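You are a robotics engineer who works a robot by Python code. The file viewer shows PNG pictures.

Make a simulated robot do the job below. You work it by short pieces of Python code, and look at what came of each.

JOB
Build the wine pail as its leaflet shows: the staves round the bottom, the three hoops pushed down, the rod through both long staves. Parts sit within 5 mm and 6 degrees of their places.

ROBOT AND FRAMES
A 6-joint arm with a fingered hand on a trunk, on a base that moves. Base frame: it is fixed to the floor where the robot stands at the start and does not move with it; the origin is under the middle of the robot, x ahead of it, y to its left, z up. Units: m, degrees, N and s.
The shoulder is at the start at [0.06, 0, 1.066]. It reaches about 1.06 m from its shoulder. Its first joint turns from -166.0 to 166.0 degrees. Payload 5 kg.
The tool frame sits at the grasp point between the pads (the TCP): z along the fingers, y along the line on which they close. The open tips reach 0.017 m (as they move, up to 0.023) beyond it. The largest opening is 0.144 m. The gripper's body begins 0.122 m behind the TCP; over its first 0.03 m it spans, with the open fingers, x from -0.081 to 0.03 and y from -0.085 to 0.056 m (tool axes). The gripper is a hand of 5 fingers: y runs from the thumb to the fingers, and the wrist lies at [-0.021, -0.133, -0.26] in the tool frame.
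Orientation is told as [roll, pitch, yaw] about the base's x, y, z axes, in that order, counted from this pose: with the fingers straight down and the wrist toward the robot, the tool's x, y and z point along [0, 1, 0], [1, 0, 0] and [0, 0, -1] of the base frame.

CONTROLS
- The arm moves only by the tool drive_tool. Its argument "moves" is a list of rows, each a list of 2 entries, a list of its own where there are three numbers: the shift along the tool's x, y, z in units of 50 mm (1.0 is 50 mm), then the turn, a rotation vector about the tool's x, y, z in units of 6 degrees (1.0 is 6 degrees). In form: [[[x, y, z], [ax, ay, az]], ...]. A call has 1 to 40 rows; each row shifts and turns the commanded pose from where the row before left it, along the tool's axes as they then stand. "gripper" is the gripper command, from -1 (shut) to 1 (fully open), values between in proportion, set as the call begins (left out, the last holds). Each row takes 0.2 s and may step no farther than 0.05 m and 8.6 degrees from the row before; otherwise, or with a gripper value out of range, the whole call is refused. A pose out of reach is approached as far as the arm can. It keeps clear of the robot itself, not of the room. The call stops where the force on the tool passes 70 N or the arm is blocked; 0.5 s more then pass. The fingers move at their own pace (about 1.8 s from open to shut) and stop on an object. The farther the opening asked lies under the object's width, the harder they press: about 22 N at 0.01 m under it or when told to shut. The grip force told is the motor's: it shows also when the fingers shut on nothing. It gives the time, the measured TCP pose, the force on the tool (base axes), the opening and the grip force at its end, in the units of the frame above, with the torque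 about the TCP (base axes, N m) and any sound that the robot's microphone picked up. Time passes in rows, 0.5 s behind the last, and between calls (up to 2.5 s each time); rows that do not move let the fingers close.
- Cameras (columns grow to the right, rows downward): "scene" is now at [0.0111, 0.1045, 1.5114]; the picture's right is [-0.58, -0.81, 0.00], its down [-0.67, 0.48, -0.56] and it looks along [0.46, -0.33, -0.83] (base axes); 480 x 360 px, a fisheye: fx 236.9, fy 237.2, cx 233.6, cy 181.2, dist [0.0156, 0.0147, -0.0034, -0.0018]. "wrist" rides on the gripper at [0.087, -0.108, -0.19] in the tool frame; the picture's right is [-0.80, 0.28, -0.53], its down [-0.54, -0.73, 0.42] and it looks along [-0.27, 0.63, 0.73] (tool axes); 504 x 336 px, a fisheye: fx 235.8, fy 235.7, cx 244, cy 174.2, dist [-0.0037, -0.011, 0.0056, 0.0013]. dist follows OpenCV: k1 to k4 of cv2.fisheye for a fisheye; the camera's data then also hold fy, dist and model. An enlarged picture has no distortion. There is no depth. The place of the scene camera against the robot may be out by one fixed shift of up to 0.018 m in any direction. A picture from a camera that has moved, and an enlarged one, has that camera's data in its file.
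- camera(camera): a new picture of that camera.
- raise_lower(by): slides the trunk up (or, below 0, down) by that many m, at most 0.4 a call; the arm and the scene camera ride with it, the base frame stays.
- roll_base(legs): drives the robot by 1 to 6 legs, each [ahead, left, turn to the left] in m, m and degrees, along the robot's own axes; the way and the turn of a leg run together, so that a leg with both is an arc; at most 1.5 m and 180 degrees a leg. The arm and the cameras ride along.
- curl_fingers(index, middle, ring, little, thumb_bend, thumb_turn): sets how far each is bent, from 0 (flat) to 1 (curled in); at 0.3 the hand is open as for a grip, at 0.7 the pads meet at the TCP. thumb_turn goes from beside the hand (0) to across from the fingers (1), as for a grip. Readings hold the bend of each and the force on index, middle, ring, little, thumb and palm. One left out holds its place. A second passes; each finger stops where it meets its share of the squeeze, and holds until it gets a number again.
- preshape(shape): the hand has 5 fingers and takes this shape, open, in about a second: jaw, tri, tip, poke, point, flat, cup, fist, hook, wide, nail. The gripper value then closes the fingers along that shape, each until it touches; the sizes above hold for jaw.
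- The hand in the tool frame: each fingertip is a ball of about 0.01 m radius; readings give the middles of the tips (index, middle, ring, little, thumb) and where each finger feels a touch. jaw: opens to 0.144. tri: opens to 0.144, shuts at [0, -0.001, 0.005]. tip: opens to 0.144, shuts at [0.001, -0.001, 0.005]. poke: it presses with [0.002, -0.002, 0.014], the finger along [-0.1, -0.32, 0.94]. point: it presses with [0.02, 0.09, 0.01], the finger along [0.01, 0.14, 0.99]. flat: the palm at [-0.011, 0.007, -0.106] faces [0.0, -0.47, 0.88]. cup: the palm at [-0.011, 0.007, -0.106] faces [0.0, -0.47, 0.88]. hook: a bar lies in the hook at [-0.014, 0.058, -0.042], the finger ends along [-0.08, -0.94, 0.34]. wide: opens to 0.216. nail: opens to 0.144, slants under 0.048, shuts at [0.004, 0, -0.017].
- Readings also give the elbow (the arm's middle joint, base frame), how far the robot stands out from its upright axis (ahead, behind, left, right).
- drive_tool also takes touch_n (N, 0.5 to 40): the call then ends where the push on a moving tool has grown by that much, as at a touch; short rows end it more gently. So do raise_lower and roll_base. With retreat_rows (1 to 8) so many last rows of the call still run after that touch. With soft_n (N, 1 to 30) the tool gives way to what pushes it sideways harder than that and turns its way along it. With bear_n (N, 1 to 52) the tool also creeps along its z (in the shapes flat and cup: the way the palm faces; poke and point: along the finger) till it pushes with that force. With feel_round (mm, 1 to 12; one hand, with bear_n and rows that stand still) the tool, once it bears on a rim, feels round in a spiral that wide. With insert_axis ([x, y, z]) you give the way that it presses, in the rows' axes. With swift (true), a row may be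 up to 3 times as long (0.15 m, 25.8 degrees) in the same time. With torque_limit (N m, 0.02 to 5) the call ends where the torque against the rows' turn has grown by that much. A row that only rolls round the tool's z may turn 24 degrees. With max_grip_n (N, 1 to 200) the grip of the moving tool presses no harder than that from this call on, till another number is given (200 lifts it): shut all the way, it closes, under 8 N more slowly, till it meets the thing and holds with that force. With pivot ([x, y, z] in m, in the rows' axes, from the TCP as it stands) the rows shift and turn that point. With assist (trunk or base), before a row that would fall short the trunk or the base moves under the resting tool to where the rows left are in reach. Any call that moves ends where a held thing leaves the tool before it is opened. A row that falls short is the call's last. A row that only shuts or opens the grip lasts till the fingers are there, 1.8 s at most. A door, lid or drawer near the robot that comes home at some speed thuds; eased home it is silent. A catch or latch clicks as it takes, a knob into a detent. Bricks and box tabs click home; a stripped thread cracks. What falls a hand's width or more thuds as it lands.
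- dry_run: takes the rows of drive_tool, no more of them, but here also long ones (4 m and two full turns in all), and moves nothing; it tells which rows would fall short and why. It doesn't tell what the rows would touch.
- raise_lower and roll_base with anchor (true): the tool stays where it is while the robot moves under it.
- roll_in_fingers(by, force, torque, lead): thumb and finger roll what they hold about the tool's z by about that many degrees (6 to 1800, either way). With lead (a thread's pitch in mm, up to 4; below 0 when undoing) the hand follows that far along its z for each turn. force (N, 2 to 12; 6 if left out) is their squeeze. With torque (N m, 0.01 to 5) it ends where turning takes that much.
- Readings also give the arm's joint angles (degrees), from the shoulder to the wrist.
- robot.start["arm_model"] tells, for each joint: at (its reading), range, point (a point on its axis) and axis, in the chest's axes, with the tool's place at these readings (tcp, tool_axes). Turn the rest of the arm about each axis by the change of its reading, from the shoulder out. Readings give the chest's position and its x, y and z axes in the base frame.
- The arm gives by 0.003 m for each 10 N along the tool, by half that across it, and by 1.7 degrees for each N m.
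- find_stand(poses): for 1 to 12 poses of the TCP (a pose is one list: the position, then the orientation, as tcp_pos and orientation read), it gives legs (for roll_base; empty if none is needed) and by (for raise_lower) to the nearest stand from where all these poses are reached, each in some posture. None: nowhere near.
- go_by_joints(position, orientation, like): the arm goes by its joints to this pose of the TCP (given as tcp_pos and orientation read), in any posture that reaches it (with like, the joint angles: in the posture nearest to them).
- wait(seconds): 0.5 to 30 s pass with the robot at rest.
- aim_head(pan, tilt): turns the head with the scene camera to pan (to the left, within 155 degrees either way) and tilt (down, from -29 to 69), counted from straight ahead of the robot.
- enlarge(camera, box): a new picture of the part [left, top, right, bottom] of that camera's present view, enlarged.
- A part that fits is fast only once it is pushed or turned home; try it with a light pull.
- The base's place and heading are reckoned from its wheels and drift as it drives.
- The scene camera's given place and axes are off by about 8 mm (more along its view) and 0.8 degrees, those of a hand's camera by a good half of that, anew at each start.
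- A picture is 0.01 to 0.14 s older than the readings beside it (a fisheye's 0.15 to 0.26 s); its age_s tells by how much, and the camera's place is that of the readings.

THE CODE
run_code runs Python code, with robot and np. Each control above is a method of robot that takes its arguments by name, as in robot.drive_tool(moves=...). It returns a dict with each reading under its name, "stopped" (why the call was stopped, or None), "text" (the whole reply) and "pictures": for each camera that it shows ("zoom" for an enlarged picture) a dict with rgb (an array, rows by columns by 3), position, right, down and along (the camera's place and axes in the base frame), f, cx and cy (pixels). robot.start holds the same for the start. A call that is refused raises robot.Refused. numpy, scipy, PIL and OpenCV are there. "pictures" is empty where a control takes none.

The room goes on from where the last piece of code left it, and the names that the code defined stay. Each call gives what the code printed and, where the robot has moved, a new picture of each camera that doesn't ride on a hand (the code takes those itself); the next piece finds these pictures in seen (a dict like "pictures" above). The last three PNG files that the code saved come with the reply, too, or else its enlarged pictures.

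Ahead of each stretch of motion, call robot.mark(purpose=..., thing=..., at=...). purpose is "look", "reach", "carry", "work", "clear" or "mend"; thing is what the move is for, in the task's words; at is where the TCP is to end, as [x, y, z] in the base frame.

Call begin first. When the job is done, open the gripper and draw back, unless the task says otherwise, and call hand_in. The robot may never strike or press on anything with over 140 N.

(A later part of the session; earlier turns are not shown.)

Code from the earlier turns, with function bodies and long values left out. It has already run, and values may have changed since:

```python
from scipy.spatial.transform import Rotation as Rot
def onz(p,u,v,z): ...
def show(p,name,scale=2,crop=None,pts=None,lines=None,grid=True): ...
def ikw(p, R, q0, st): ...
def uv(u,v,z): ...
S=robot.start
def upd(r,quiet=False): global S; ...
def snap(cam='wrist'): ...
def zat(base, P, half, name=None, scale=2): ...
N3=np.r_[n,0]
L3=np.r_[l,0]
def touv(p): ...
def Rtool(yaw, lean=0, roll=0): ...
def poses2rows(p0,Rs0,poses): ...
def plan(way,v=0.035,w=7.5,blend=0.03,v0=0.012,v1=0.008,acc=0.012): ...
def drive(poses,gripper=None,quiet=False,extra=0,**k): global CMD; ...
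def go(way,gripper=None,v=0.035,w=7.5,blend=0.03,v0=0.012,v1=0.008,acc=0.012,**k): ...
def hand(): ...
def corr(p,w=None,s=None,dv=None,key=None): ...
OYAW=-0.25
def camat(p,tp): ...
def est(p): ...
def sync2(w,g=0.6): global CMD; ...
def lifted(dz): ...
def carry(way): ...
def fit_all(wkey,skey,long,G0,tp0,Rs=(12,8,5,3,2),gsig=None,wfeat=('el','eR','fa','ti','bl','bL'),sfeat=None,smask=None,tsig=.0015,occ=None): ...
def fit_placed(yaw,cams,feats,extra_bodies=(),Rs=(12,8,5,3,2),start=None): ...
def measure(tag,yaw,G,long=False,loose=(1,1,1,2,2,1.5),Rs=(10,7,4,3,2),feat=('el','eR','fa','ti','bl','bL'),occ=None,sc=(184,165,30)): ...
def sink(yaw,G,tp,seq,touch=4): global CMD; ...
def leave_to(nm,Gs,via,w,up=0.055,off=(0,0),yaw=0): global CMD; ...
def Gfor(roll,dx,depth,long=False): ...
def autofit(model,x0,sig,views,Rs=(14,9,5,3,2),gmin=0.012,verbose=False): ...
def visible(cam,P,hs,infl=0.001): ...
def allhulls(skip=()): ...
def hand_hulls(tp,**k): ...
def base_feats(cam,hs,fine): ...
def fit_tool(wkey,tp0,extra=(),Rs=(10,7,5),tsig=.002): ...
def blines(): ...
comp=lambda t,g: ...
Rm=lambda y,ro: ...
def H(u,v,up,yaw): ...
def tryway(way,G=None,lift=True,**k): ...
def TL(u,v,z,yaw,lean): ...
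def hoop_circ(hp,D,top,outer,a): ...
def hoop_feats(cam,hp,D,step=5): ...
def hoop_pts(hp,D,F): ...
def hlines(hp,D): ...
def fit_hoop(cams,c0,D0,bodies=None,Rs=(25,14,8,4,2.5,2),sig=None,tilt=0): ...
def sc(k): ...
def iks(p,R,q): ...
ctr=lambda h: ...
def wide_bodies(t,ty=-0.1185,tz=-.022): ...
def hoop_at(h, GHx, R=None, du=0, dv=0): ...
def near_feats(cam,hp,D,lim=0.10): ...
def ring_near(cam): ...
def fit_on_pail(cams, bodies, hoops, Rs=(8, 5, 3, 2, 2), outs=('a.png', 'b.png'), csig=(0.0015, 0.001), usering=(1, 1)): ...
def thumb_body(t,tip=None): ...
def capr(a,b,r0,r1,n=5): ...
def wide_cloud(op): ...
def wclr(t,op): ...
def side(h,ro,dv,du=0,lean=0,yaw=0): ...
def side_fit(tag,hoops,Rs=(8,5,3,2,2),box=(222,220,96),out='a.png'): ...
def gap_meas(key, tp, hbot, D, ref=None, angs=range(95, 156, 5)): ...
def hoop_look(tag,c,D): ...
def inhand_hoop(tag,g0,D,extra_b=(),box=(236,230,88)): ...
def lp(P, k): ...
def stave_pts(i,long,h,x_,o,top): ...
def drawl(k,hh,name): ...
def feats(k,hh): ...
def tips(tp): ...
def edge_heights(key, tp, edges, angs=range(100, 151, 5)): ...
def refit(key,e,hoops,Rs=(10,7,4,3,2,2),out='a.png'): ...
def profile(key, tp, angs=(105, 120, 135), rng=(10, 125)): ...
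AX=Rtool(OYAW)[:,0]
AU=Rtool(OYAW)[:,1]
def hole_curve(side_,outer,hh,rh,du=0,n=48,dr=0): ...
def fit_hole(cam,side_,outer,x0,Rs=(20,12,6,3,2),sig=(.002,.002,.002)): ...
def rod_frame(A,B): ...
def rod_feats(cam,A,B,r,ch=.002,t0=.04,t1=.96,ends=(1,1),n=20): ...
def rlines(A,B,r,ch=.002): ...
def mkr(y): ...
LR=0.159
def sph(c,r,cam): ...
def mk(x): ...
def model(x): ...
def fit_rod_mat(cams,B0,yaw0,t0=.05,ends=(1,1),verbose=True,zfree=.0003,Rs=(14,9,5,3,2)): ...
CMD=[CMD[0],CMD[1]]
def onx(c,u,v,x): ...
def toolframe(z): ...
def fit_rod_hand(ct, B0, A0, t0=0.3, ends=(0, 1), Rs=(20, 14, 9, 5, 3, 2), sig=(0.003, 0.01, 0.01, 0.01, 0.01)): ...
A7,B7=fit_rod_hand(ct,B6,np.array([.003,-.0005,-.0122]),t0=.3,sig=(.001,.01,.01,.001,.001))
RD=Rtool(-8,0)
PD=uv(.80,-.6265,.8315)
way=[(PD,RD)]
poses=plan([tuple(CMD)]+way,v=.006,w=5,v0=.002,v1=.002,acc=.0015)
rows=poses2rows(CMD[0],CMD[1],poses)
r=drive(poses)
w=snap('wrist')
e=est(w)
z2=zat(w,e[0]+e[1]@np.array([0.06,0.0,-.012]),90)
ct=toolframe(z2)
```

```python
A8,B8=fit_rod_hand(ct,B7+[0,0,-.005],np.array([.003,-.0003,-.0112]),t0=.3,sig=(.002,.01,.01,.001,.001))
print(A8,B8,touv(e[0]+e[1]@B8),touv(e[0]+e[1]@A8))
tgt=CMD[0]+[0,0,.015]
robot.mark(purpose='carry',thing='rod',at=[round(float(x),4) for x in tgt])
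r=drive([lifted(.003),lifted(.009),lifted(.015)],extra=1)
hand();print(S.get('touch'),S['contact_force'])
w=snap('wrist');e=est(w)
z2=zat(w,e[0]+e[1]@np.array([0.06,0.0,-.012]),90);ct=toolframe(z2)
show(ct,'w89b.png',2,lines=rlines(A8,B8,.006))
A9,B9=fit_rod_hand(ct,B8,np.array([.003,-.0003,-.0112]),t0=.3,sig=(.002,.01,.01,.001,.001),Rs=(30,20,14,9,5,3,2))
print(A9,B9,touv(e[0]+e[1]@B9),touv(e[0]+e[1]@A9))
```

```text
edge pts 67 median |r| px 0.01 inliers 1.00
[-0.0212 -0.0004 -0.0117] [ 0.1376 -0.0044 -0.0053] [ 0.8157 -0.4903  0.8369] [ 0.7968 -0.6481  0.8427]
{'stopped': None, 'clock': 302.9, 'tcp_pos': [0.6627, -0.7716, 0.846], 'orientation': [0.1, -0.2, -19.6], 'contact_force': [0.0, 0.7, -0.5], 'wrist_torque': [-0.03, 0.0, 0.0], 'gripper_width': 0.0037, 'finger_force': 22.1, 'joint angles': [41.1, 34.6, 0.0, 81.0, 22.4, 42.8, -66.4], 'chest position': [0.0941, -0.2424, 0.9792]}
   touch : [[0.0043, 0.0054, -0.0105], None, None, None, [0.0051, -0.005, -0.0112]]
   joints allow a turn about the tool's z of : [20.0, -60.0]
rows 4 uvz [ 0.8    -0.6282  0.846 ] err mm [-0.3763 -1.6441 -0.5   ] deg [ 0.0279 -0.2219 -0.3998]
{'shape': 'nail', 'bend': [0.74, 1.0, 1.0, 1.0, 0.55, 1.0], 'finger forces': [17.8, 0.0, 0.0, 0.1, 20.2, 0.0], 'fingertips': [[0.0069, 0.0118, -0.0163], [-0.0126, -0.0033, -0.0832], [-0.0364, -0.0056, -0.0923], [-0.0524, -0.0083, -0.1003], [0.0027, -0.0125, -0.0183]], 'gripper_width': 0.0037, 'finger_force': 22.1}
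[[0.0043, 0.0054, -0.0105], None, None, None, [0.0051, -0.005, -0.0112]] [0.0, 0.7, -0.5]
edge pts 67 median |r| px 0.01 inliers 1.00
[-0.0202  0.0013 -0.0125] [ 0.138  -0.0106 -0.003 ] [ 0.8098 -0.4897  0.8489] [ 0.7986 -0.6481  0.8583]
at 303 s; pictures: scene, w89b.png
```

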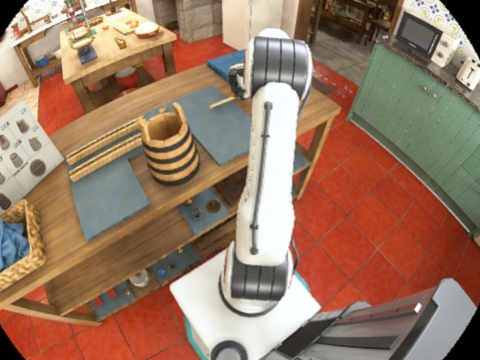

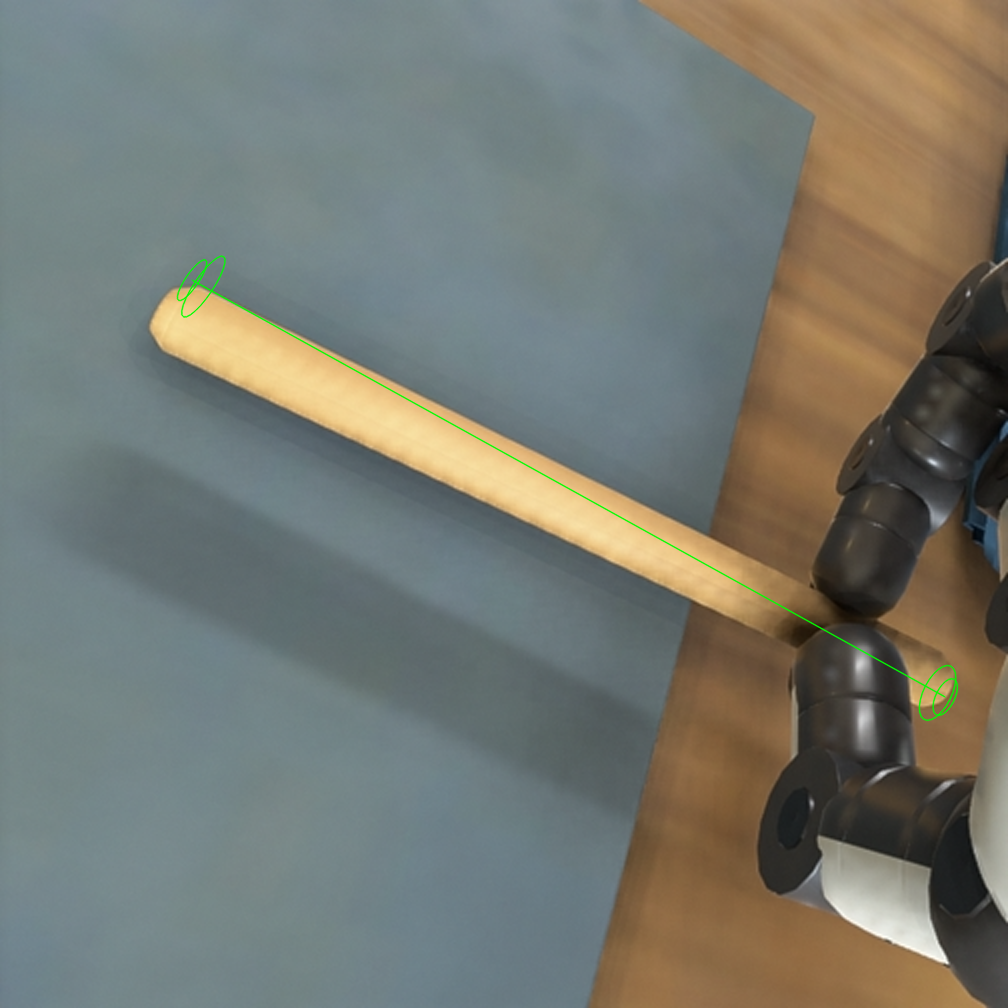

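```python
r=drive([],extra=7,max_grip_n=16)
hand();print(S.get('touch'),S['contact_force'])
w=snap('wrist');e=est(w)
z2=zat(w,e[0]+e[1]@np.array([0.06,0.0,-.012]),90);ct=toolframe(z2)
show(ct,'w90b.png',2,lines=rlines(A9,B9,.006))
A10,B10=fit_rod_hand(ct,B9,np.array([.003,-.0003,-.0112]),t0=.3,sig=(.002,.01,.01,.001,.001),Rs=(30,20,14,9,5,3,2))
print(A10,B10,touv(e[0]+e[1]@B10),touv(e[0]+e[1]@A10))
z=zat(w,e[0]+e[1]@np.array([0.003,0.0,-.012]),30);ctz=toolframe(z)
show(ctz,'w90y.png',2,lines=rlines(A10,B10,.006))
```

```text
{'stopped': None, 'clock': 304.4, 'tcp_pos': [0.6627, -0.7716, 0.8457], 'orientation': [0.1, -0.2, -19.6], 'contact_force': [-0.6, -1.1, -1.0], 'wrist_torque': [-0.03, 0.01, -0.03], 'gripper_width': 0.0027, 'finger_force': 15.9, 'joint angles': [41.1, 34.6, 0.0, 81.0, 22.3, 42.8, -66.4], 'chest position': [0.0941, -0.2425, 0.9792]}
   mean force : [-0.19, -0.1, -0.18]
   touch : [[0.0028, 0.004, -0.0127], None, None, None, [0.0017, -0.0053, -0.0126]]
   joints allow a turn about the tool's z of : [20.0, -60.0]
rows 7 uvz [ 0.8    -0.6282  0.8457] err mm [-0.3763 -1.6441 -0.8   ] deg [ 0.0279 -0.2219 -0.3998]
{'shape': 'nail', 'bend': [0.74, 1.0, 1.0, 1.0, 0.55, 1.0], 'finger forces': [14.8, 0.1, 0.1, 0.0, 17.2, 0.1], 'fingertips': [[0.0044, 0.0118, -0.0157], [-0.0126, -0.0033, -0.0832], [-0.0359, -0.0058, -0.0928], [-0.0525, -0.008, -0.1005], [0.0027, -0.0125, -0.0183]], 'gripper_width': 0.0027, 'finger_force': 15.9}
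[[0.0028, 0.004, -0.0127], None, None, None, [0.0017, -0.0053, -0.0126]] [-0.6, -1.1, -1.0]
edge pts 67 median |r| px 0.03 inliers 1.00
[-0.0214 -0.0008 -0.0141] [ 0.1361 -0.0015  0.0072] [ 0.8185 -0.4929  0.8385] [ 0.7963 -0.649   0.8597]
at 304 s; pictures: scene, w90b.png, w90y.png
```

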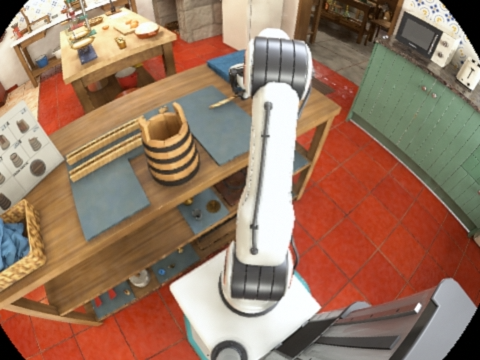

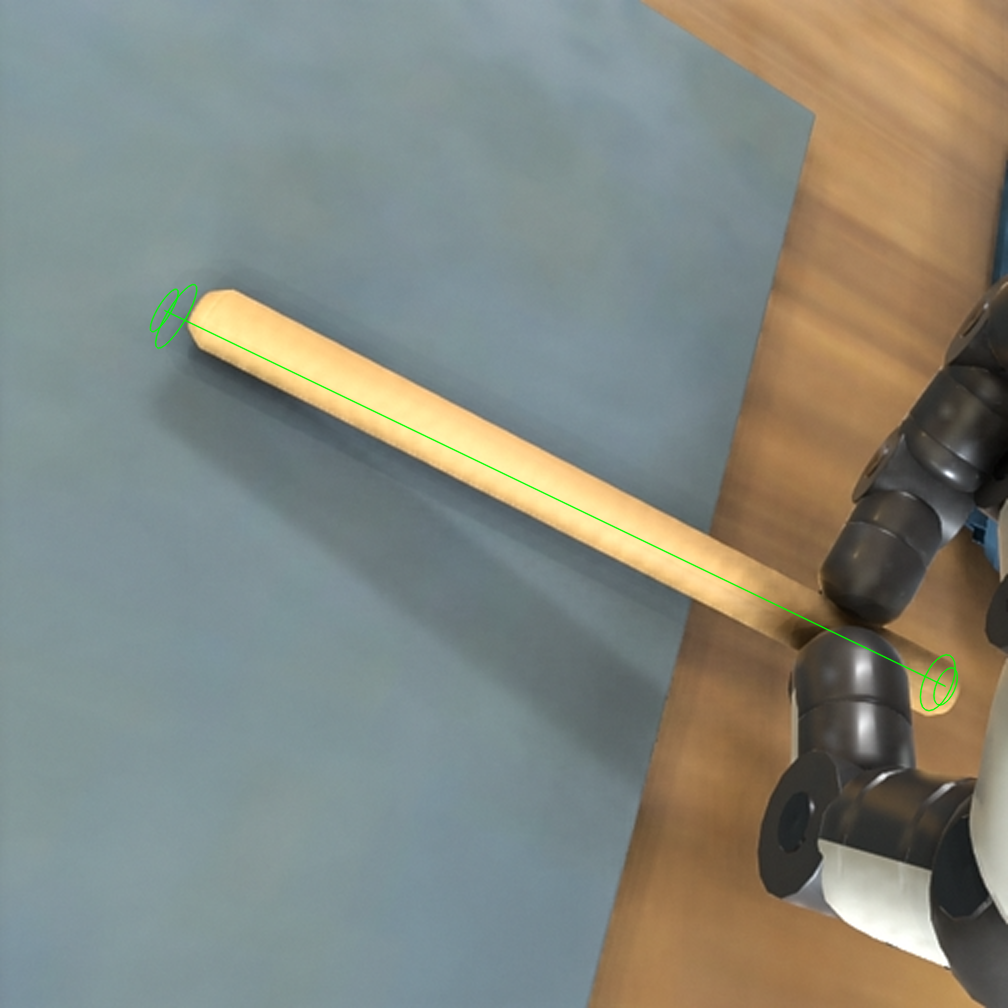

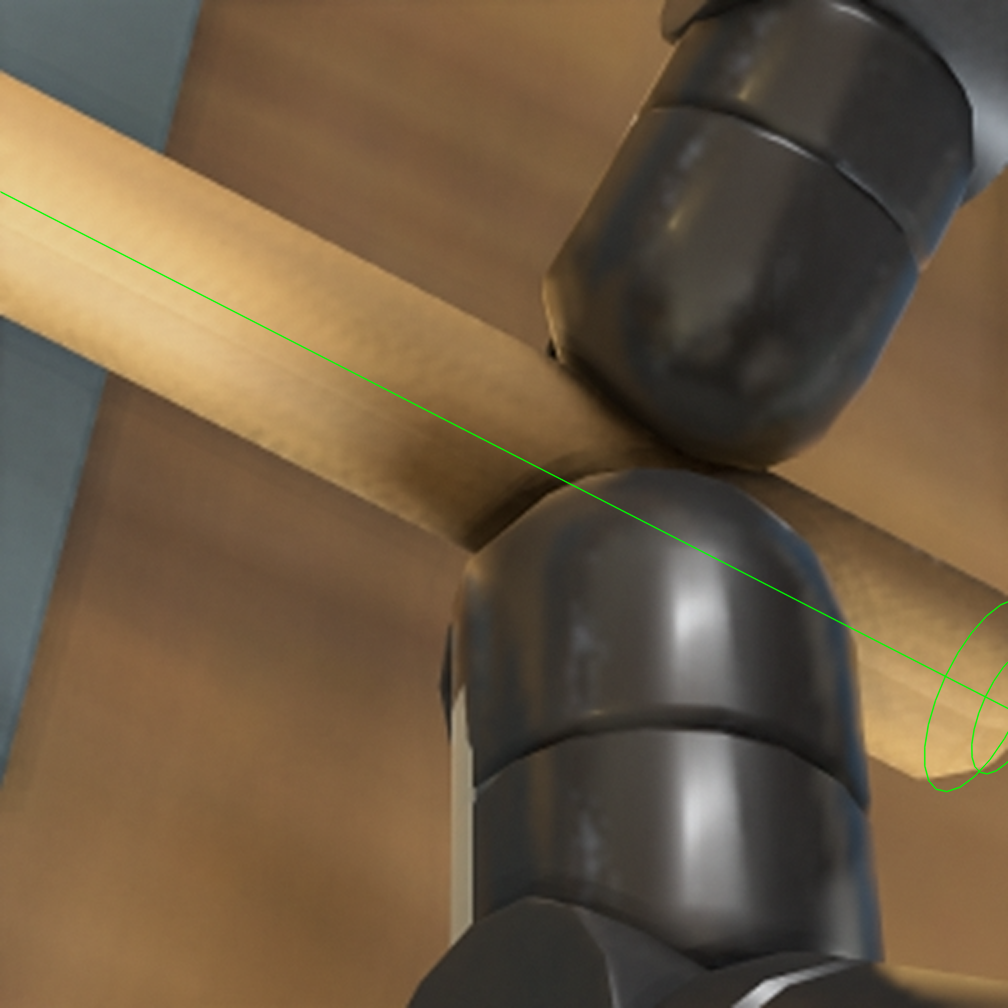

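```python
tgt=CMD[0].copy();tgt[2]=.8275
robot.mark(purpose='mend',thing='rod',at=[round(float(x),4) for x in tgt])
r=go([(tgt,CMD[1])],v=.007,v0=.005,v1=.002,acc=.0025)
hand();print(S.get('touch'),S['contact_force'])
w=snap('wrist');e=est(w)
z2=zat(w,e[0]+e[1]@np.array([0.06,0.0,-.012]),90);ct=toolframe(z2)
A11,B11=fit_rod_hand(ct,np.array([.1375,-.002,-.011]),np.array([.003,-.0003,-.0108]),t0=.3,sig=(.002,.01,.01,.001,.001),Rs=(30,20,14,9,5,3,2))
show(ct,'w91b.png',2,lines=rlines(A11,B11,.006))
print(A11,B11,touv(e[0]+e[1]@B11),touv(e[0]+e[1]@A11))
```

```text
{'stopped': None, 'clock': 305.8, 'tcp_pos': [0.6628, -0.771, 0.8282], 'orientation': [0.2, -0.1, -19.5], 'contact_force': [0.0, -0.2, 0.3], 'wrist_torque': [0.06, 0.0, 0.02], 'gripper_width': 0.0032, 'finger_force': 15.3, 'joint angles': [41.2, 35.7, 0.0, 82.0, 24.6, 41.0, -67.9], 'chest position': [0.094, -0.2424, 0.9792]}
   touch : [[0.0027, 0.0043, -0.0116], None, None, None, [0.0009, -0.0046, -0.0116]]
   joints allow a turn about the tool's z of : [10.0, -60.0]
rows 5 uvz [ 0.7999 -0.6276  0.8282] err mm [-0.2763 -1.0441  0.7   ] deg [ 0.1556 -0.1606 -0.2998]
{'shape': 'nail', 'bend': [0.74, 1.0, 1.0, 1.0, 0.55, 1.0], 'finger forces': [16.1, 0.0, 0.0, 0.0, 19.8, 0.0], 'fingertips': [[0.0044, 0.0118, -0.0157], [-0.0126, -0.0033, -0.0832], [-0.0359, -0.0058, -0.0928], [-0.0525, -0.008, -0.1005], [0.0041, -0.0135, -0.0184]], 'gripper_width': 0.0032, 'finger_force': 15.3}
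[[0.0027, 0.0043, -0.0116], None, None, None, [0.0009, -0.0046, -0.0116]] [0.0, -0.2, 0.3]
edge pts 67 median |r| px 0.01 inliers 1.00
[-0.0214 -0.0007 -0.0108] [ 0.1376 -0.0012 -0.0089] [ 0.8185 -0.491   0.8372] [ 0.7963 -0.6484  0.8384]
at 306 s; pictures: scene, w91b.png
```

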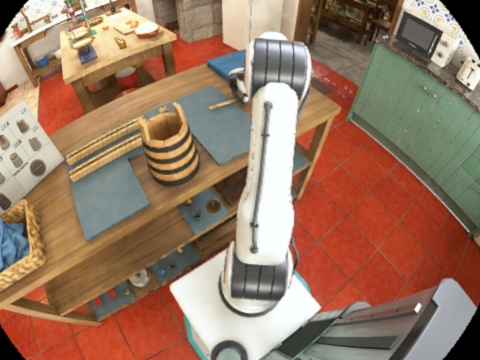

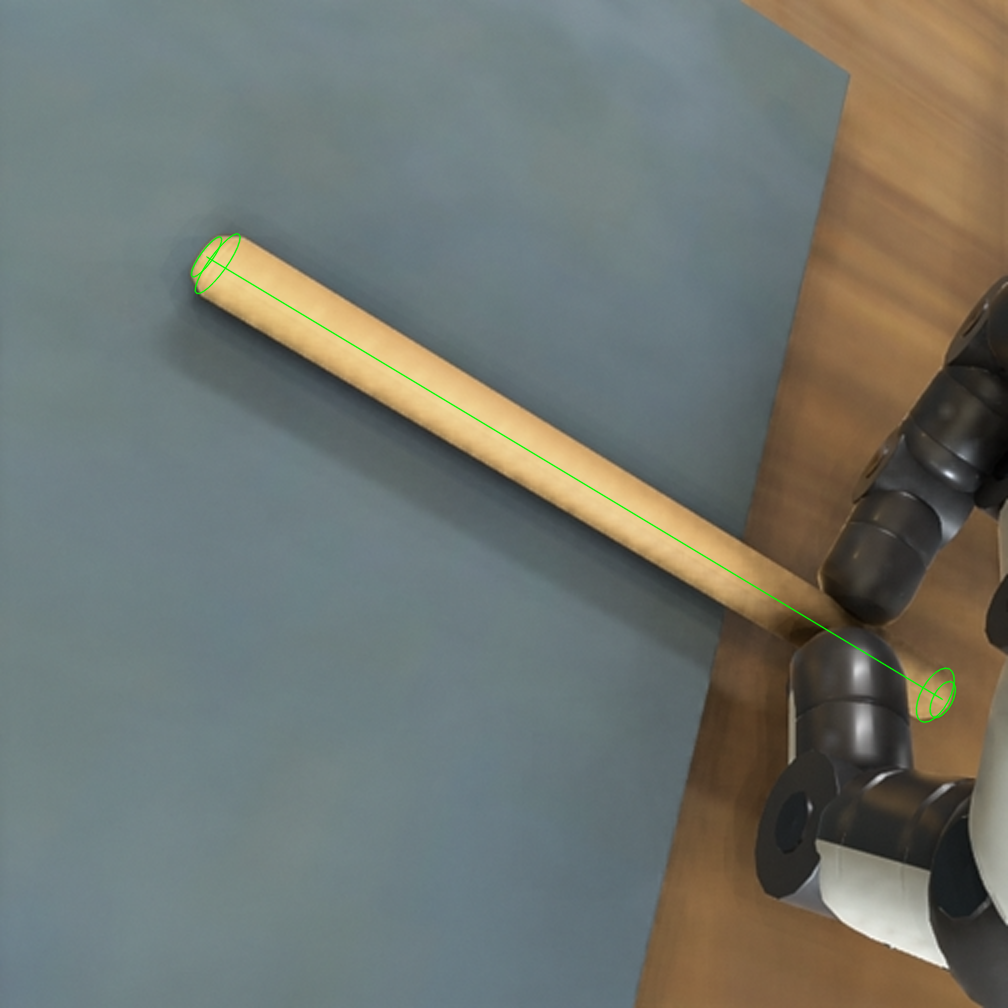

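```python
AW,BW=e[0]+e[1]@A11,e[0]+e[1]@B11
up=CMD[0]-CMD[1][:,0]*.003;up[2]=.872
robot.mark(purpose='mend',thing='rod',at=[round(float(x),4) for x in up])
poses=[tuple(CMD)]*3+plan([tuple(CMD),(up,CMD[1])],v=.016,v0=.005,v1=.008,acc=.006)
r=drive(poses,gripper=-0.6)
r=upd(robot.preshape(shape='tri'))
hand()
w=snap('wrist');e=est(w)
z2=zat(w,(AW+BW)/2,80);cz2=camat(corr(z2),e)
show(cz2,'w92b.png',2,lines=rlines(AW,BW,.006))
```

```text
{'stopped': None, 'clock': 309.1, 'tcp_pos': [0.6614, -0.7745, 0.871], 'orientation': [0.1, -0.1, -19.5], 'contact_force': [0.7, -0.6, -0.5], 'wrist_torque': [0.02, 0.02, 0.04], 'gripper_width': 0.0279, 'finger_force': 0.0, 'joint angles': [41.4, 33.4, 0.0, 79.1, 19.5, 46.0, -65.0], 'chest position': [0.0941, -0.2425, 0.9792]}
   joints allow a turn about the tool's z of : [20.0, -60.0]
rows 8 uvz [ 0.7992 -0.6313  0.871 ] err mm [-0.6897 -1.711  -1.    ] deg [ 0.0612 -0.1275 -0.2999]
{'stopped': None, 'clock': 310.0, 'tcp_pos': [0.6615, -0.7743, 0.8706], 'orientation': [0.2, 0.0, -19.4], 'contact_force': [-1.1, 0.1, 0.0], 'wrist_torque': [0.01, -0.01, 0.03], 'gripper_width': 0.1362, 'finger_force': 0.1, 'joint angles': [41.4, 33.4, 0.0, 79.1, 19.5, 46.1, -65.0], 'chest position': [0.0941, -0.2425, 0.9792]}
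{'shape': 'tri', 'bend': [0.31, 0.32, 0.95, 0.96, 0.33, 0.98], 'finger forces': [0.0, 0.1, 0.0, 0.0, 0.0, 0.0], 'fingertips': [[0.0117, 0.0792, 0.0056], [-0.0131, 0.0785, 0.0073], [-0.0349, -0.0093, -0.0783], [-0.0516, -0.0115, -0.088], [0.0001, -0.0811, 0.0029]], 'gripper_width': 0.1362, 'finger_force': 0.1}
at 310 s; pictures: scene, w92b.png
```

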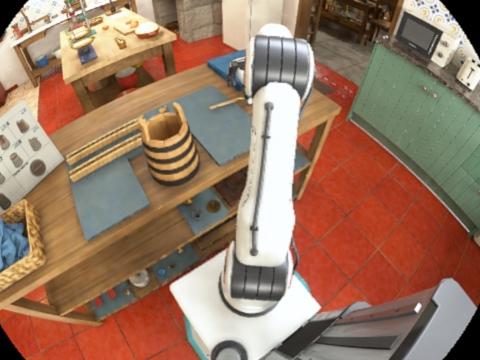

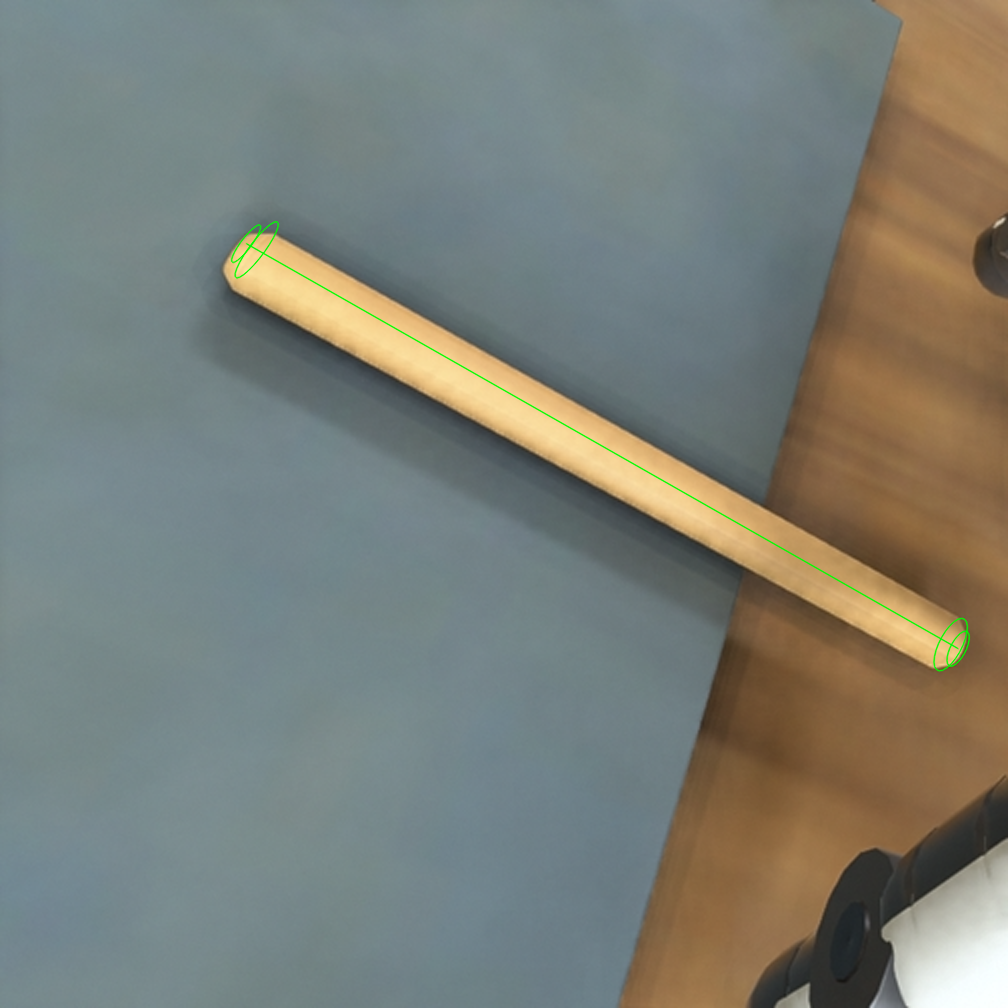

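```python
dW=(BW-AW)/np.linalg.norm(BW-AW)
A12,B12=fit_rod_mat([cz2],np.r_[BW[:2],.8378],np.arctan2(dW[1],dW[0]),Rs=(24,14,9,5,3,2))
print(touv(A12),touv(B12));print(e[1].T@(A12-e[0]),e[1].T@(B12-e[0]))
for px in [(901,22),(768,490),(700,730),(620,1000)]:
    print('edge',touv(onz(cz2,px[0]/2-.25,px[1]/2-.25,.832)))
d12=(B12-A12)/LR;yaw3=np.degrees(np.arctan2(d12@L3,d12@N3))-90;print(yaw3)
R3=Rtool(yaw3,0)
G3=A12+d12*.0175+R3[:,1]*.0005;G3[2]=.8378+.0045
sync2(w)
pre=G3.copy();pre[2]=.851
robot.mark(purpose='reach',thing='rod',at=[round(float(x),4) for x in G3])
P_=plan([tuple(CMD),(pre,R3)],v=.0028,v0=.0028,v1=.0028,acc=0);print(len(P_))
r=drive(P_,gripper=-0.62)
hand();print(S.get('touch'),S['contact_force'])
w=snap('wrist');e=est(w)
z2=zat(w,(A12+B12)/2-d12*.01,90);cz2=camat(corr(z2),e)
A13,B13=fit_rod_mat([cz2],B12,np.arctan2(d12[1],d12[0]),t0=.25,ends=(0,1))
show(cz2,'w93b.png',2,lines=rlines(A13,B13,.006))
print(e[1].T@(A13-e[0]),e[1].T@(B13-e[0]),touv(e[0]))
```

```text
edge pts 64 median |r| px 0.01 inliers 1.00
[ 0.7966 -0.6485  0.8375] [ 0.8159 -0.4906  0.8376]
[-0.0178 -0.0004  0.033 ] [ 0.1411 -0.0039  0.0332]
edge [ 0.9685 -0.6003  0.832 ]
edge [ 0.8163 -0.5999  0.832 ]
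edge [ 0.7652 -0.5999  0.832 ]
edge [ 0.7203 -0.5992  0.832 ]
-6.98261009721395
8
{'stopped': None, 'clock': 312.3, 'tcp_pos': [0.6628, -0.7745, 0.8513], 'orientation': [0.1, -0.3, -18.4], 'contact_force': [0.0, 0.6, 0.6], 'wrist_torque': [0.01, 0.0, 0.01], 'gripper_width': 0.0325, 'finger_force': 2.9, 'joint angles': [41.6, 34.6, 0.0, 80.1, 22.4, 44.3, -68.1], 'chest position': [0.0941, -0.2425, 0.9792]}
   joints allow a turn about the tool's z of : [20.0, -60.0]
rows 8 uvz [ 0.8006 -0.631   0.8513] err mm [ 1.4009 -0.1335  0.3   ] deg [ 0.0008 -0.3162 -0.2171]
{'shape': 'tri', 'bend': [0.62, 0.62, 0.95, 0.96, 0.6, 1.0], 'finger forces': [0.1, 0.1, 0.0, 0.0, 0.1, 0.0], 'fingertips': [[0.0126, 0.0236, 0.0049], [-0.013, 0.0234, 0.0051], [-0.0359, -0.0109, -0.0785], [-0.051, -0.0123, -0.0882], [-0.0004, -0.0281, 0.0037]], 'gripper_width': 0.0325, 'finger_force': 2.9}
None [0.0, 0.6, 0.6]
edge pts 57 median |r| px 0.00 inliers 1.00
[-0.0177 -0.0009  0.0134] [ 0.1413 -0.0015  0.0136] [ 0.8002 -0.6312  0.851 ]
at 312 s; pictures: scene, w93b.png
```

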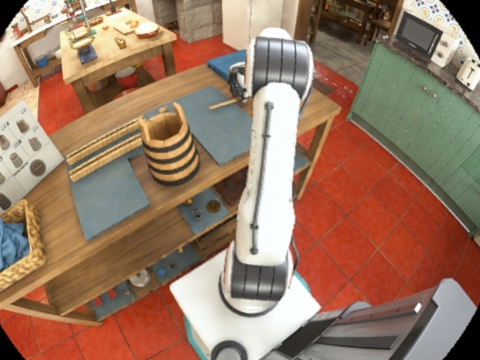

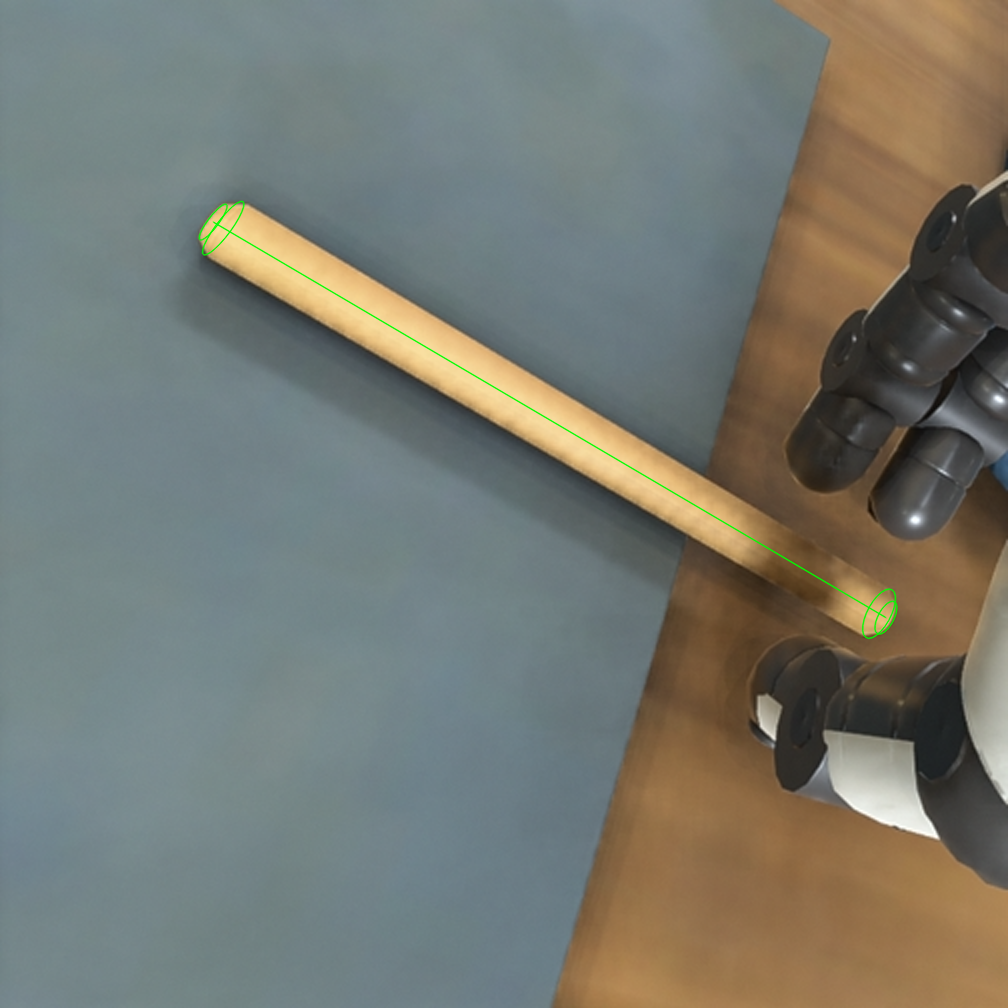

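```python
tgt=CMD[0]+R3[:,0]*.0015+[0,0,-.0090]
r=go([(tgt,R3)],v=.003,v0=.003,v1=.002,touch_n=3)
hand();print(S.get('touch'),S['contact_force'])
w=snap('wrist');e=est(w);print(e[1].T@(A13-e[0]),e[1].T@(B13-e[0]),touv(e[0]))
```

```text
{'stopped': None, 'clock': 313.5, 'tcp_pos': [0.6622, -0.774, 0.8423], 'orientation': [0.0, -0.3, -18.4], 'contact_force': [-0.7, -1.0, 0.2], 'wrist_torque': [0.0, 0.01, 0.02], 'gripper_width': 0.028, 'finger_force': 0.1, 'joint angles': [41.5, 35.1, 0.0, 80.8, 23.4, 43.2, -68.7], 'chest position': [0.0941, -0.2425, 0.9792]}
   joints allow a turn about the tool's z of : [20.0, -60.0]
rows 4 uvz [ 0.7999 -0.6306  0.8423] err mm [ 0.3328 -1.0586  0.3   ] deg [-0.0942 -0.2848 -0.2174]
{'shape': 'tri', 'bend': [0.62, 0.63, 0.95, 0.96, 0.62, 1.0], 'finger forces': [0.0, 0.1, 0.0, 0.0, 0.0, 0.1], 'fingertips': [[0.0126, 0.0236, 0.0049], [-0.0127, 0.0225, 0.0044], [-0.0356, -0.0105, -0.078], [-0.051, -0.0123, -0.0882], [0.0013, -0.0253, 0.0043]], 'gripper_width': 0.028, 'finger_force': 0.1}
None [-0.7, -1.0, 0.2]
[-0.0187 -0.001   0.0038] [ 0.1403 -0.0015  0.0038] [ 0.8006 -0.6302  0.8414]
at 314 s; pictures: scene
```

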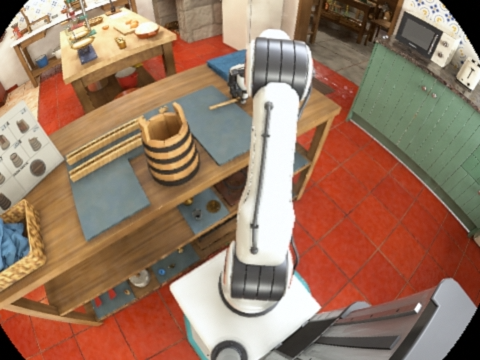

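```python
r=drive([],gripper=-1,extra=6,max_grip_n=18)
hand();print(S.get('touch'),S['contact_force'])
w=snap('wrist');e=est(w)
z2=zat(w,e[0]+e[1]@np.array([0.06,0.0,.004]),90);ct=toolframe(z2)
A14,B14=fit_rod_hand(ct,np.array([.1403,-.0015,.004]),np.array([.003,-.001,.004]),t0=.3,sig=(.002,.01,.01,.001,.001),Rs=(30,20,14,9,5,3,2))
show(ct,'w94b.png',2,lines=rlines(A14,B14,.006))
print(A14,B14,touv(e[0]+e[1]@B14),touv(e[0]+e[1]@A14))
```

```text
{'stopped': None, 'clock': 315.8, 'tcp_pos': [0.6622, -0.7739, 0.8423], 'orientation': [0.0, -0.3, -18.4], 'contact_force': [0.0, 0.3, 0.6], 'wrist_torque': [0.0, 0.01, 0.03], 'gripper_width': 0.0063, 'finger_force': 17.8, 'joint angles': [41.5, 35.1, 0.0, 80.8, 23.5, 43.2, -68.7], 'chest position': [0.0941, -0.2425, 0.9792]}
   mean force : [0.05, 0.26, 0.13]
   touch : [[0.0134, 0.0064, 0.0053], [-0.0119, 0.0057, 0.0045], None, None, [0.0001, -0.0056, 0.0047]]
   joints allow a turn about the tool's z of : [20.0, -60.0]
rows 6 uvz [ 0.7999 -0.6305  0.8423] err mm [ 0.3328 -0.9586  0.3   ] deg [-0.0942 -0.2848 -0.2174]
{'shape': 'tri', 'bend': [0.68, 0.69, 1.0, 1.0, 0.68, 1.0], 'finger forces': [8.0, 8.6, 0.1, 0.1, 16.6, 0.1], 'fingertips': [[0.0122, 0.0133, 0.005], [-0.0123, 0.0122, 0.0052], [-0.035, -0.008, -0.0918], [-0.0518, -0.0083, -0.1005], [0.0006, -0.0147, 0.0034]], 'gripper_width': 0.0063, 'finger_force': 17.8}
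[[0.0134, 0.0064, 0.0053], [-0.0119, 0.0057, 0.0045], None, None, [0.0001, -0.0056, 0.0047]] [0.0, 0.3, 0.6]
edge pts 67 median |r| px 0.01 inliers 1.00
[-0.0187 -0.0017  0.0041] [0.1401 0.0058 0.0023] [ 0.8238 -0.4919  0.8393] [ 0.7965 -0.6485  0.8373]
at 316 s; pictures: scene, w94b.png
```

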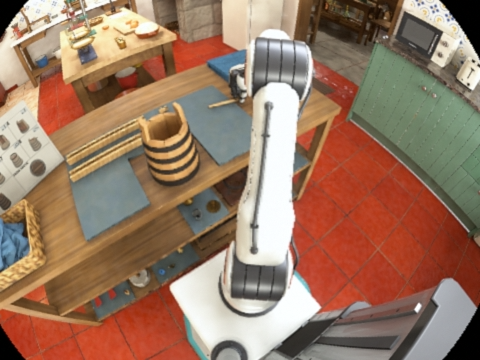

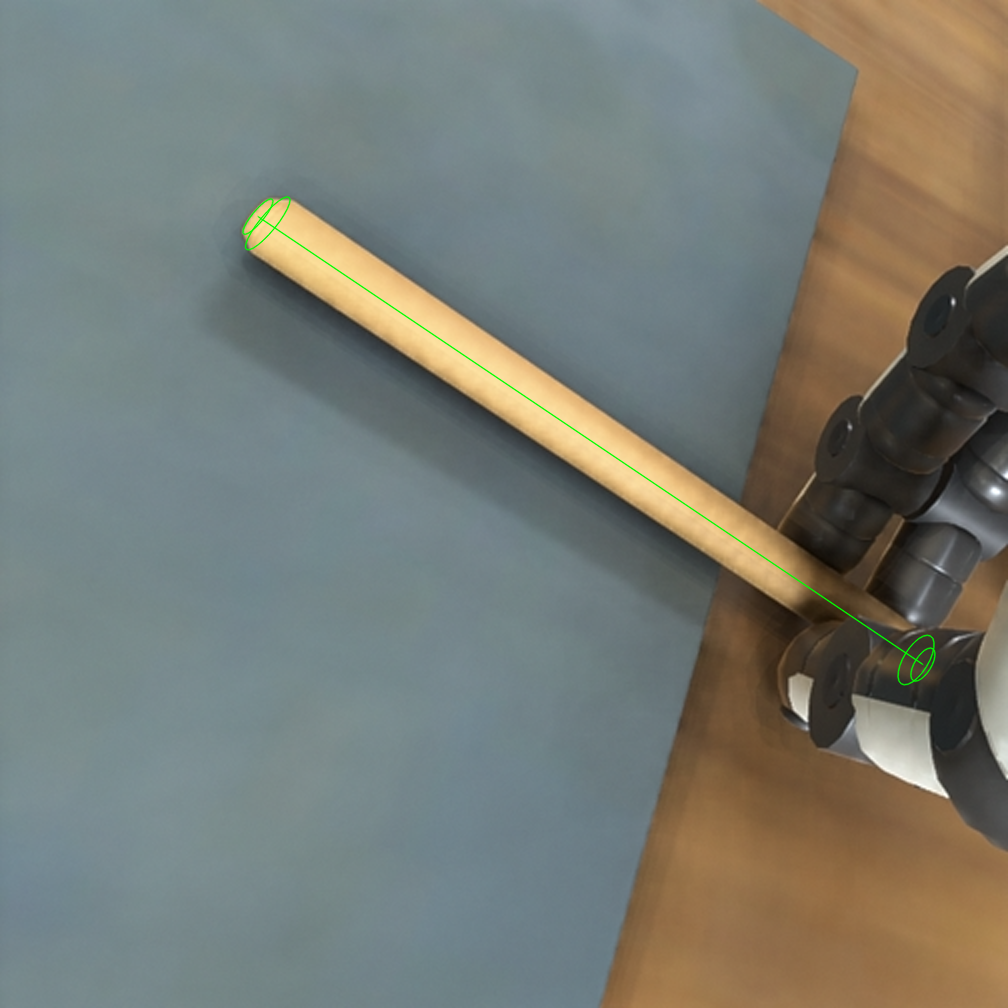

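```python
HH=.1885
HC=ctr(HH)+AU*(-.0004) if True else None
print(AX,AU,touv(HC),OYAW)
def rodpose(At,Bt,s,lean,off=np.zeros(3),axis=None):
    # tool pose that puts the rod's tip at HC+AX*s(+off) with the rod along AX
    ax=AX if axis is None else axis
    R0=Rtool(OYAW,lean);d=(Bt-At)/np.linalg.norm(Bt-At);a=R0@d
    v=np.cross(a,ax);ang=np.arcsin(np.linalg.norm(v));R=Rot.from_rotvec(v/np.linalg.norm(v)*ang).as_matrix()@R0
    return (HC+AX*s+off-R@Bt,R)
for lean in (0,8,15):
    way=[(CMD[0]+[0,0,.04],CMD[1]),rodpose(A14,B14,-.12,lean),rodpose(A14,B14,-.0786,lean),rodpose(A14,B14,.056,lean),rodpose(A14,B14,.10,lean)]
    P_=plan([tuple(CMD)]+way,v=.03,blend=.03)
    print(lean,len(P_),robot.dry_run(moves=poses2rows(CMD[0],CMD[1],P_))['text'][:200])
    print([touv(p_) for p_,_ in way])
print(robot.start['arm_model'])
```

```text
[0.1985 0.9801 0.    ] [ 0.9801 -0.1985  0.    ] [ 0.6517 -0.2464  1.0148] -0.25
0 19 every row is in reach
fingertips at the last pose, as now bent (base frame): [[0.599, -0.397, 1.012], [0.594, -0.422, 1.012], [0.571, -0.439, 1.11], [0.569, -0.456, 1.118], [0.57, -0.405, 1.013]]
[array([ 0.7994, -0.6297,  0.882 ]), array([ 0.6514, -0.5066,  1.0187]), array([ 0.6516, -0.4652,  1.0187]), array([ 0.6522, -0.3306,  1.0187]), array([ 0.6524, -0.2866,  1.0187])]
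8 19 every row is in reach
fingertips at the last pose, as now bent (base frame): [[0.599, -0.397, 1.011], [0.594, -0.422, 1.011], [0.584, -0.442, 1.11], [0.583, -0.459, 1.118], [0.57, -0.405, 1.015]]
[array([ 0.7994, -0.6297,  0.882 ]), array([ 0.652 , -0.5066,  1.0186]), array([ 0.6521, -0.4652,  1.0186]), array([ 0.6527, -0.3306,  1.0186]), array([ 0.6529, -0.2866,  1.0186])]
15 19 every row is in reach
fingertips at the last pose, as now bent (base frame): [[0.598, -0.397, 1.009], [0.594, -0.421, 1.009], [0.596, -0.444, 1.108], [0.595, -0.461, 1.116], [0.57, -0.405, 1.017]]
[array([ 0.7994, -0.6297,  0.882 ]), array([ 0.6524, -0.5066,  1.0184]), array([ 0.6526, -0.4652,  1.0184]), array([ 0.6532, -0.3306,  1.0184]), array([ 0.6534, -0.2866,  1.0184])]
{'at': [55.94, -18.72, 0.0, 122.79, 16.84, 68.82, -89.21], 'range': [[-164.0, 164.0], [-84.0, 118.0], [0.0, 0.0], [2.0, 147.0], [-164.0, 164.0], [-164.0, 164.0], [-172.0, 172.0]], 'point': [[0.0599, 0.0001, -0.1714], [0.0599, 0.0001, 0.0002], [0.0408, 0.0283, 0.1007], [0.0171, 0.0635, 0.3478], [0.0937, -0.0499, 0.3539], [0.2453, -0.2741, 0.2861], [0.2874, -0.2741, 0.2302]], 'axis': [[0.0001, -0.0001, -1.0], [0.8284, 0.5601, 0.0], [0.0, 0.0, 0.0], [0.8284, 0.5601, 0.0], [0.5433, -0.8036, -0.243], [0.9925, 0.0118, 0.1218], [0.6019, -0.0001, -0.7986]], 'slides': [False, False, False, False, False, False, False], 'tcp': [0.3787, -0.2528, 0.0259], 'tool_axes': [[0.0, 1.0, 0.0], [1.0, 0.0, 0.0001], [0.0001, 0.0, -1.0]]}
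at 316 s; pictures: scene
```

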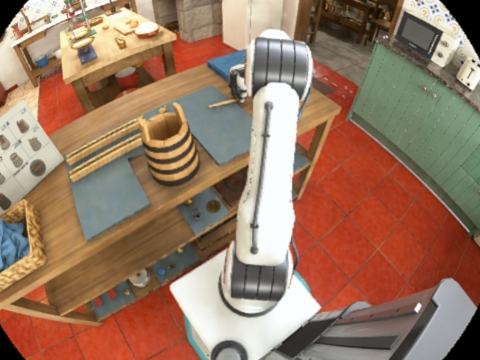

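```python
st=[S['chest position'][0],S['chest position'][1],S['robot x, y, heading'][2],S['chest position'][2]]
for lean in (0,8,15):
    q=np.array(S['joint angles'],float);print('lean',lean)
    way=[(CMD[0]+[0,0,.04],CMD[1]),rodpose(A14,B14,-.12,lean)]
    for p_,R_ in plan([tuple(CMD)]+way,v=.03,blend=.03):
        o=ikw(p_,R_,q,st);q=np.array(o[0] if isinstance(o,tuple) else o)
    for s_ in (-.12,-.0786,-.02,.056):
        o=ikw(*rodpose(A14,B14,s_,lean),q,st);q=np.array(o[0] if isinstance(o,tuple) else o);print(s_,q.round(1))
```

```text
lean 0
-0.12 [ 43.8  -0.3   0.  103.3  15.1  63.2 -77.9]
-0.0786 [ 39.7  -4.7   0.  108.   14.5  60.4 -72.9]
-0.02 [ 33.  -10.4   0.  113.5  12.3  56.7 -64.3]
0.056 [ 22.4 -16.2   0.  118.8   6.8  52.3 -49.7]
lean 8
-0.12 [ 40.6   3.9   0.   96.4   3.2  70.1 -70.9]
-0.0786 [ 36.6  -0.2   0.  101.    2.6  67.8 -66.1]
-0.02 [ 30.1  -5.4   0.  106.5   0.9  64.8 -58.1]
0.056 [ 20.2 -10.7   0.  111.6  -3.1  61.7 -45.5]
lean 15
-0.12 [ 38.    8.2   0.   90.   -6.2  77.6 -67.2]
-0.0786 [ 34.1   4.2   0.   94.7  -6.5  75.4 -62.6]
-0.02 [ 27.8  -0.7   0.  100.2  -7.7  72.9 -55.1]
0.056 [ 18.5  -5.5   0.  105.3 -10.3  70.5 -44.1]
at 316 s; pictures: none, as the robot has not moved
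```

```python
LEAN=12
PRE=rodpose(A14,B14,-.0786,LEAN)
robot.mark(purpose='carry',thing='rod',at=[round(float(x),4) for x in PRE[0]])
r=go([(CMD[0]+[0,0,.025],CMD[1])],v=.010,v0=.004,v1=.005,acc=.004)
hand();print(S.get('touch'),S['contact_force'])
w=snap('wrist');e=est(w)
z2=zat(w,e[0]+e[1]@np.array([0.06,0.0,.004]),90);ct=toolframe(z2)
A15,B15=fit_rod_hand(ct,B14,np.array([.003,-.0007,.0039]),t0=.3,sig=(.001,.01,.01,.001,.001),Rs=(20,14,9,5,3,2))
show(ct,'w95b.png',2,lines=rlines(A14,B14,.006))
print(A15,B15,touv(e[0]+e[1]@B15),touv(e[0]+e[1]@A15))
```

```text
{'stopped': None, 'clock': 317.1, 'tcp_pos': [0.6625, -0.7738, 0.8662], 'orientation': [0.0, -0.3, -18.5], 'contact_force': [-0.1, 1.0, -0.7], 'wrist_torque': [0.01, -0.01, 0.03], 'gripper_width': 0.0063, 'finger_force': 17.6, 'joint angles': [41.4, 33.8, 0.0, 79.3, 20.7, 45.9, -66.9], 'chest position': [0.0941, -0.2425, 0.9792]}
   touch : [[0.0136, 0.006, 0.0049], [-0.0117, 0.0053, 0.0054], None, None, [-0.0005, -0.0061, 0.0052]]
   joints allow a turn about the tool's z of : [20.0, -50.0]
rows 4 uvz [ 0.8002 -0.6304  0.8662] err mm [ 0.6328 -0.8586 -0.8   ] deg [-0.0944 -0.2848 -0.3174]
{'shape': 'tri', 'bend': [0.68, 0.69, 1.0, 1.0, 0.68, 1.0], 'finger forces': [8.0, 8.6, 0.0, 0.0, 16.6, 0.1], 'fingertips': [[0.0122, 0.0133, 0.005], [-0.0123, 0.0122, 0.0052], [-0.0363, -0.0068, -0.0927], [-0.0518, -0.0083, -0.1005], [0.0006, -0.0147, 0.0034]], 'gripper_width': 0.0063, 'finger_force': 17.6}
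[[0.0136, 0.006, 0.0049], [-0.0117, 0.0053, 0.0054], None, None, [-0.0005, -0.0061, 0.0052]] [-0.1, 1.0, -0.7]
edge pts 67 median |r| px 0.00 inliers 1.00
[-0.0187 -0.0017  0.0041] [0.1401 0.0059 0.0024] [ 0.8248 -0.4918  0.8642] [ 0.7973 -0.6484  0.8624]
at 317 s; pictures: scene, w95b.png
```

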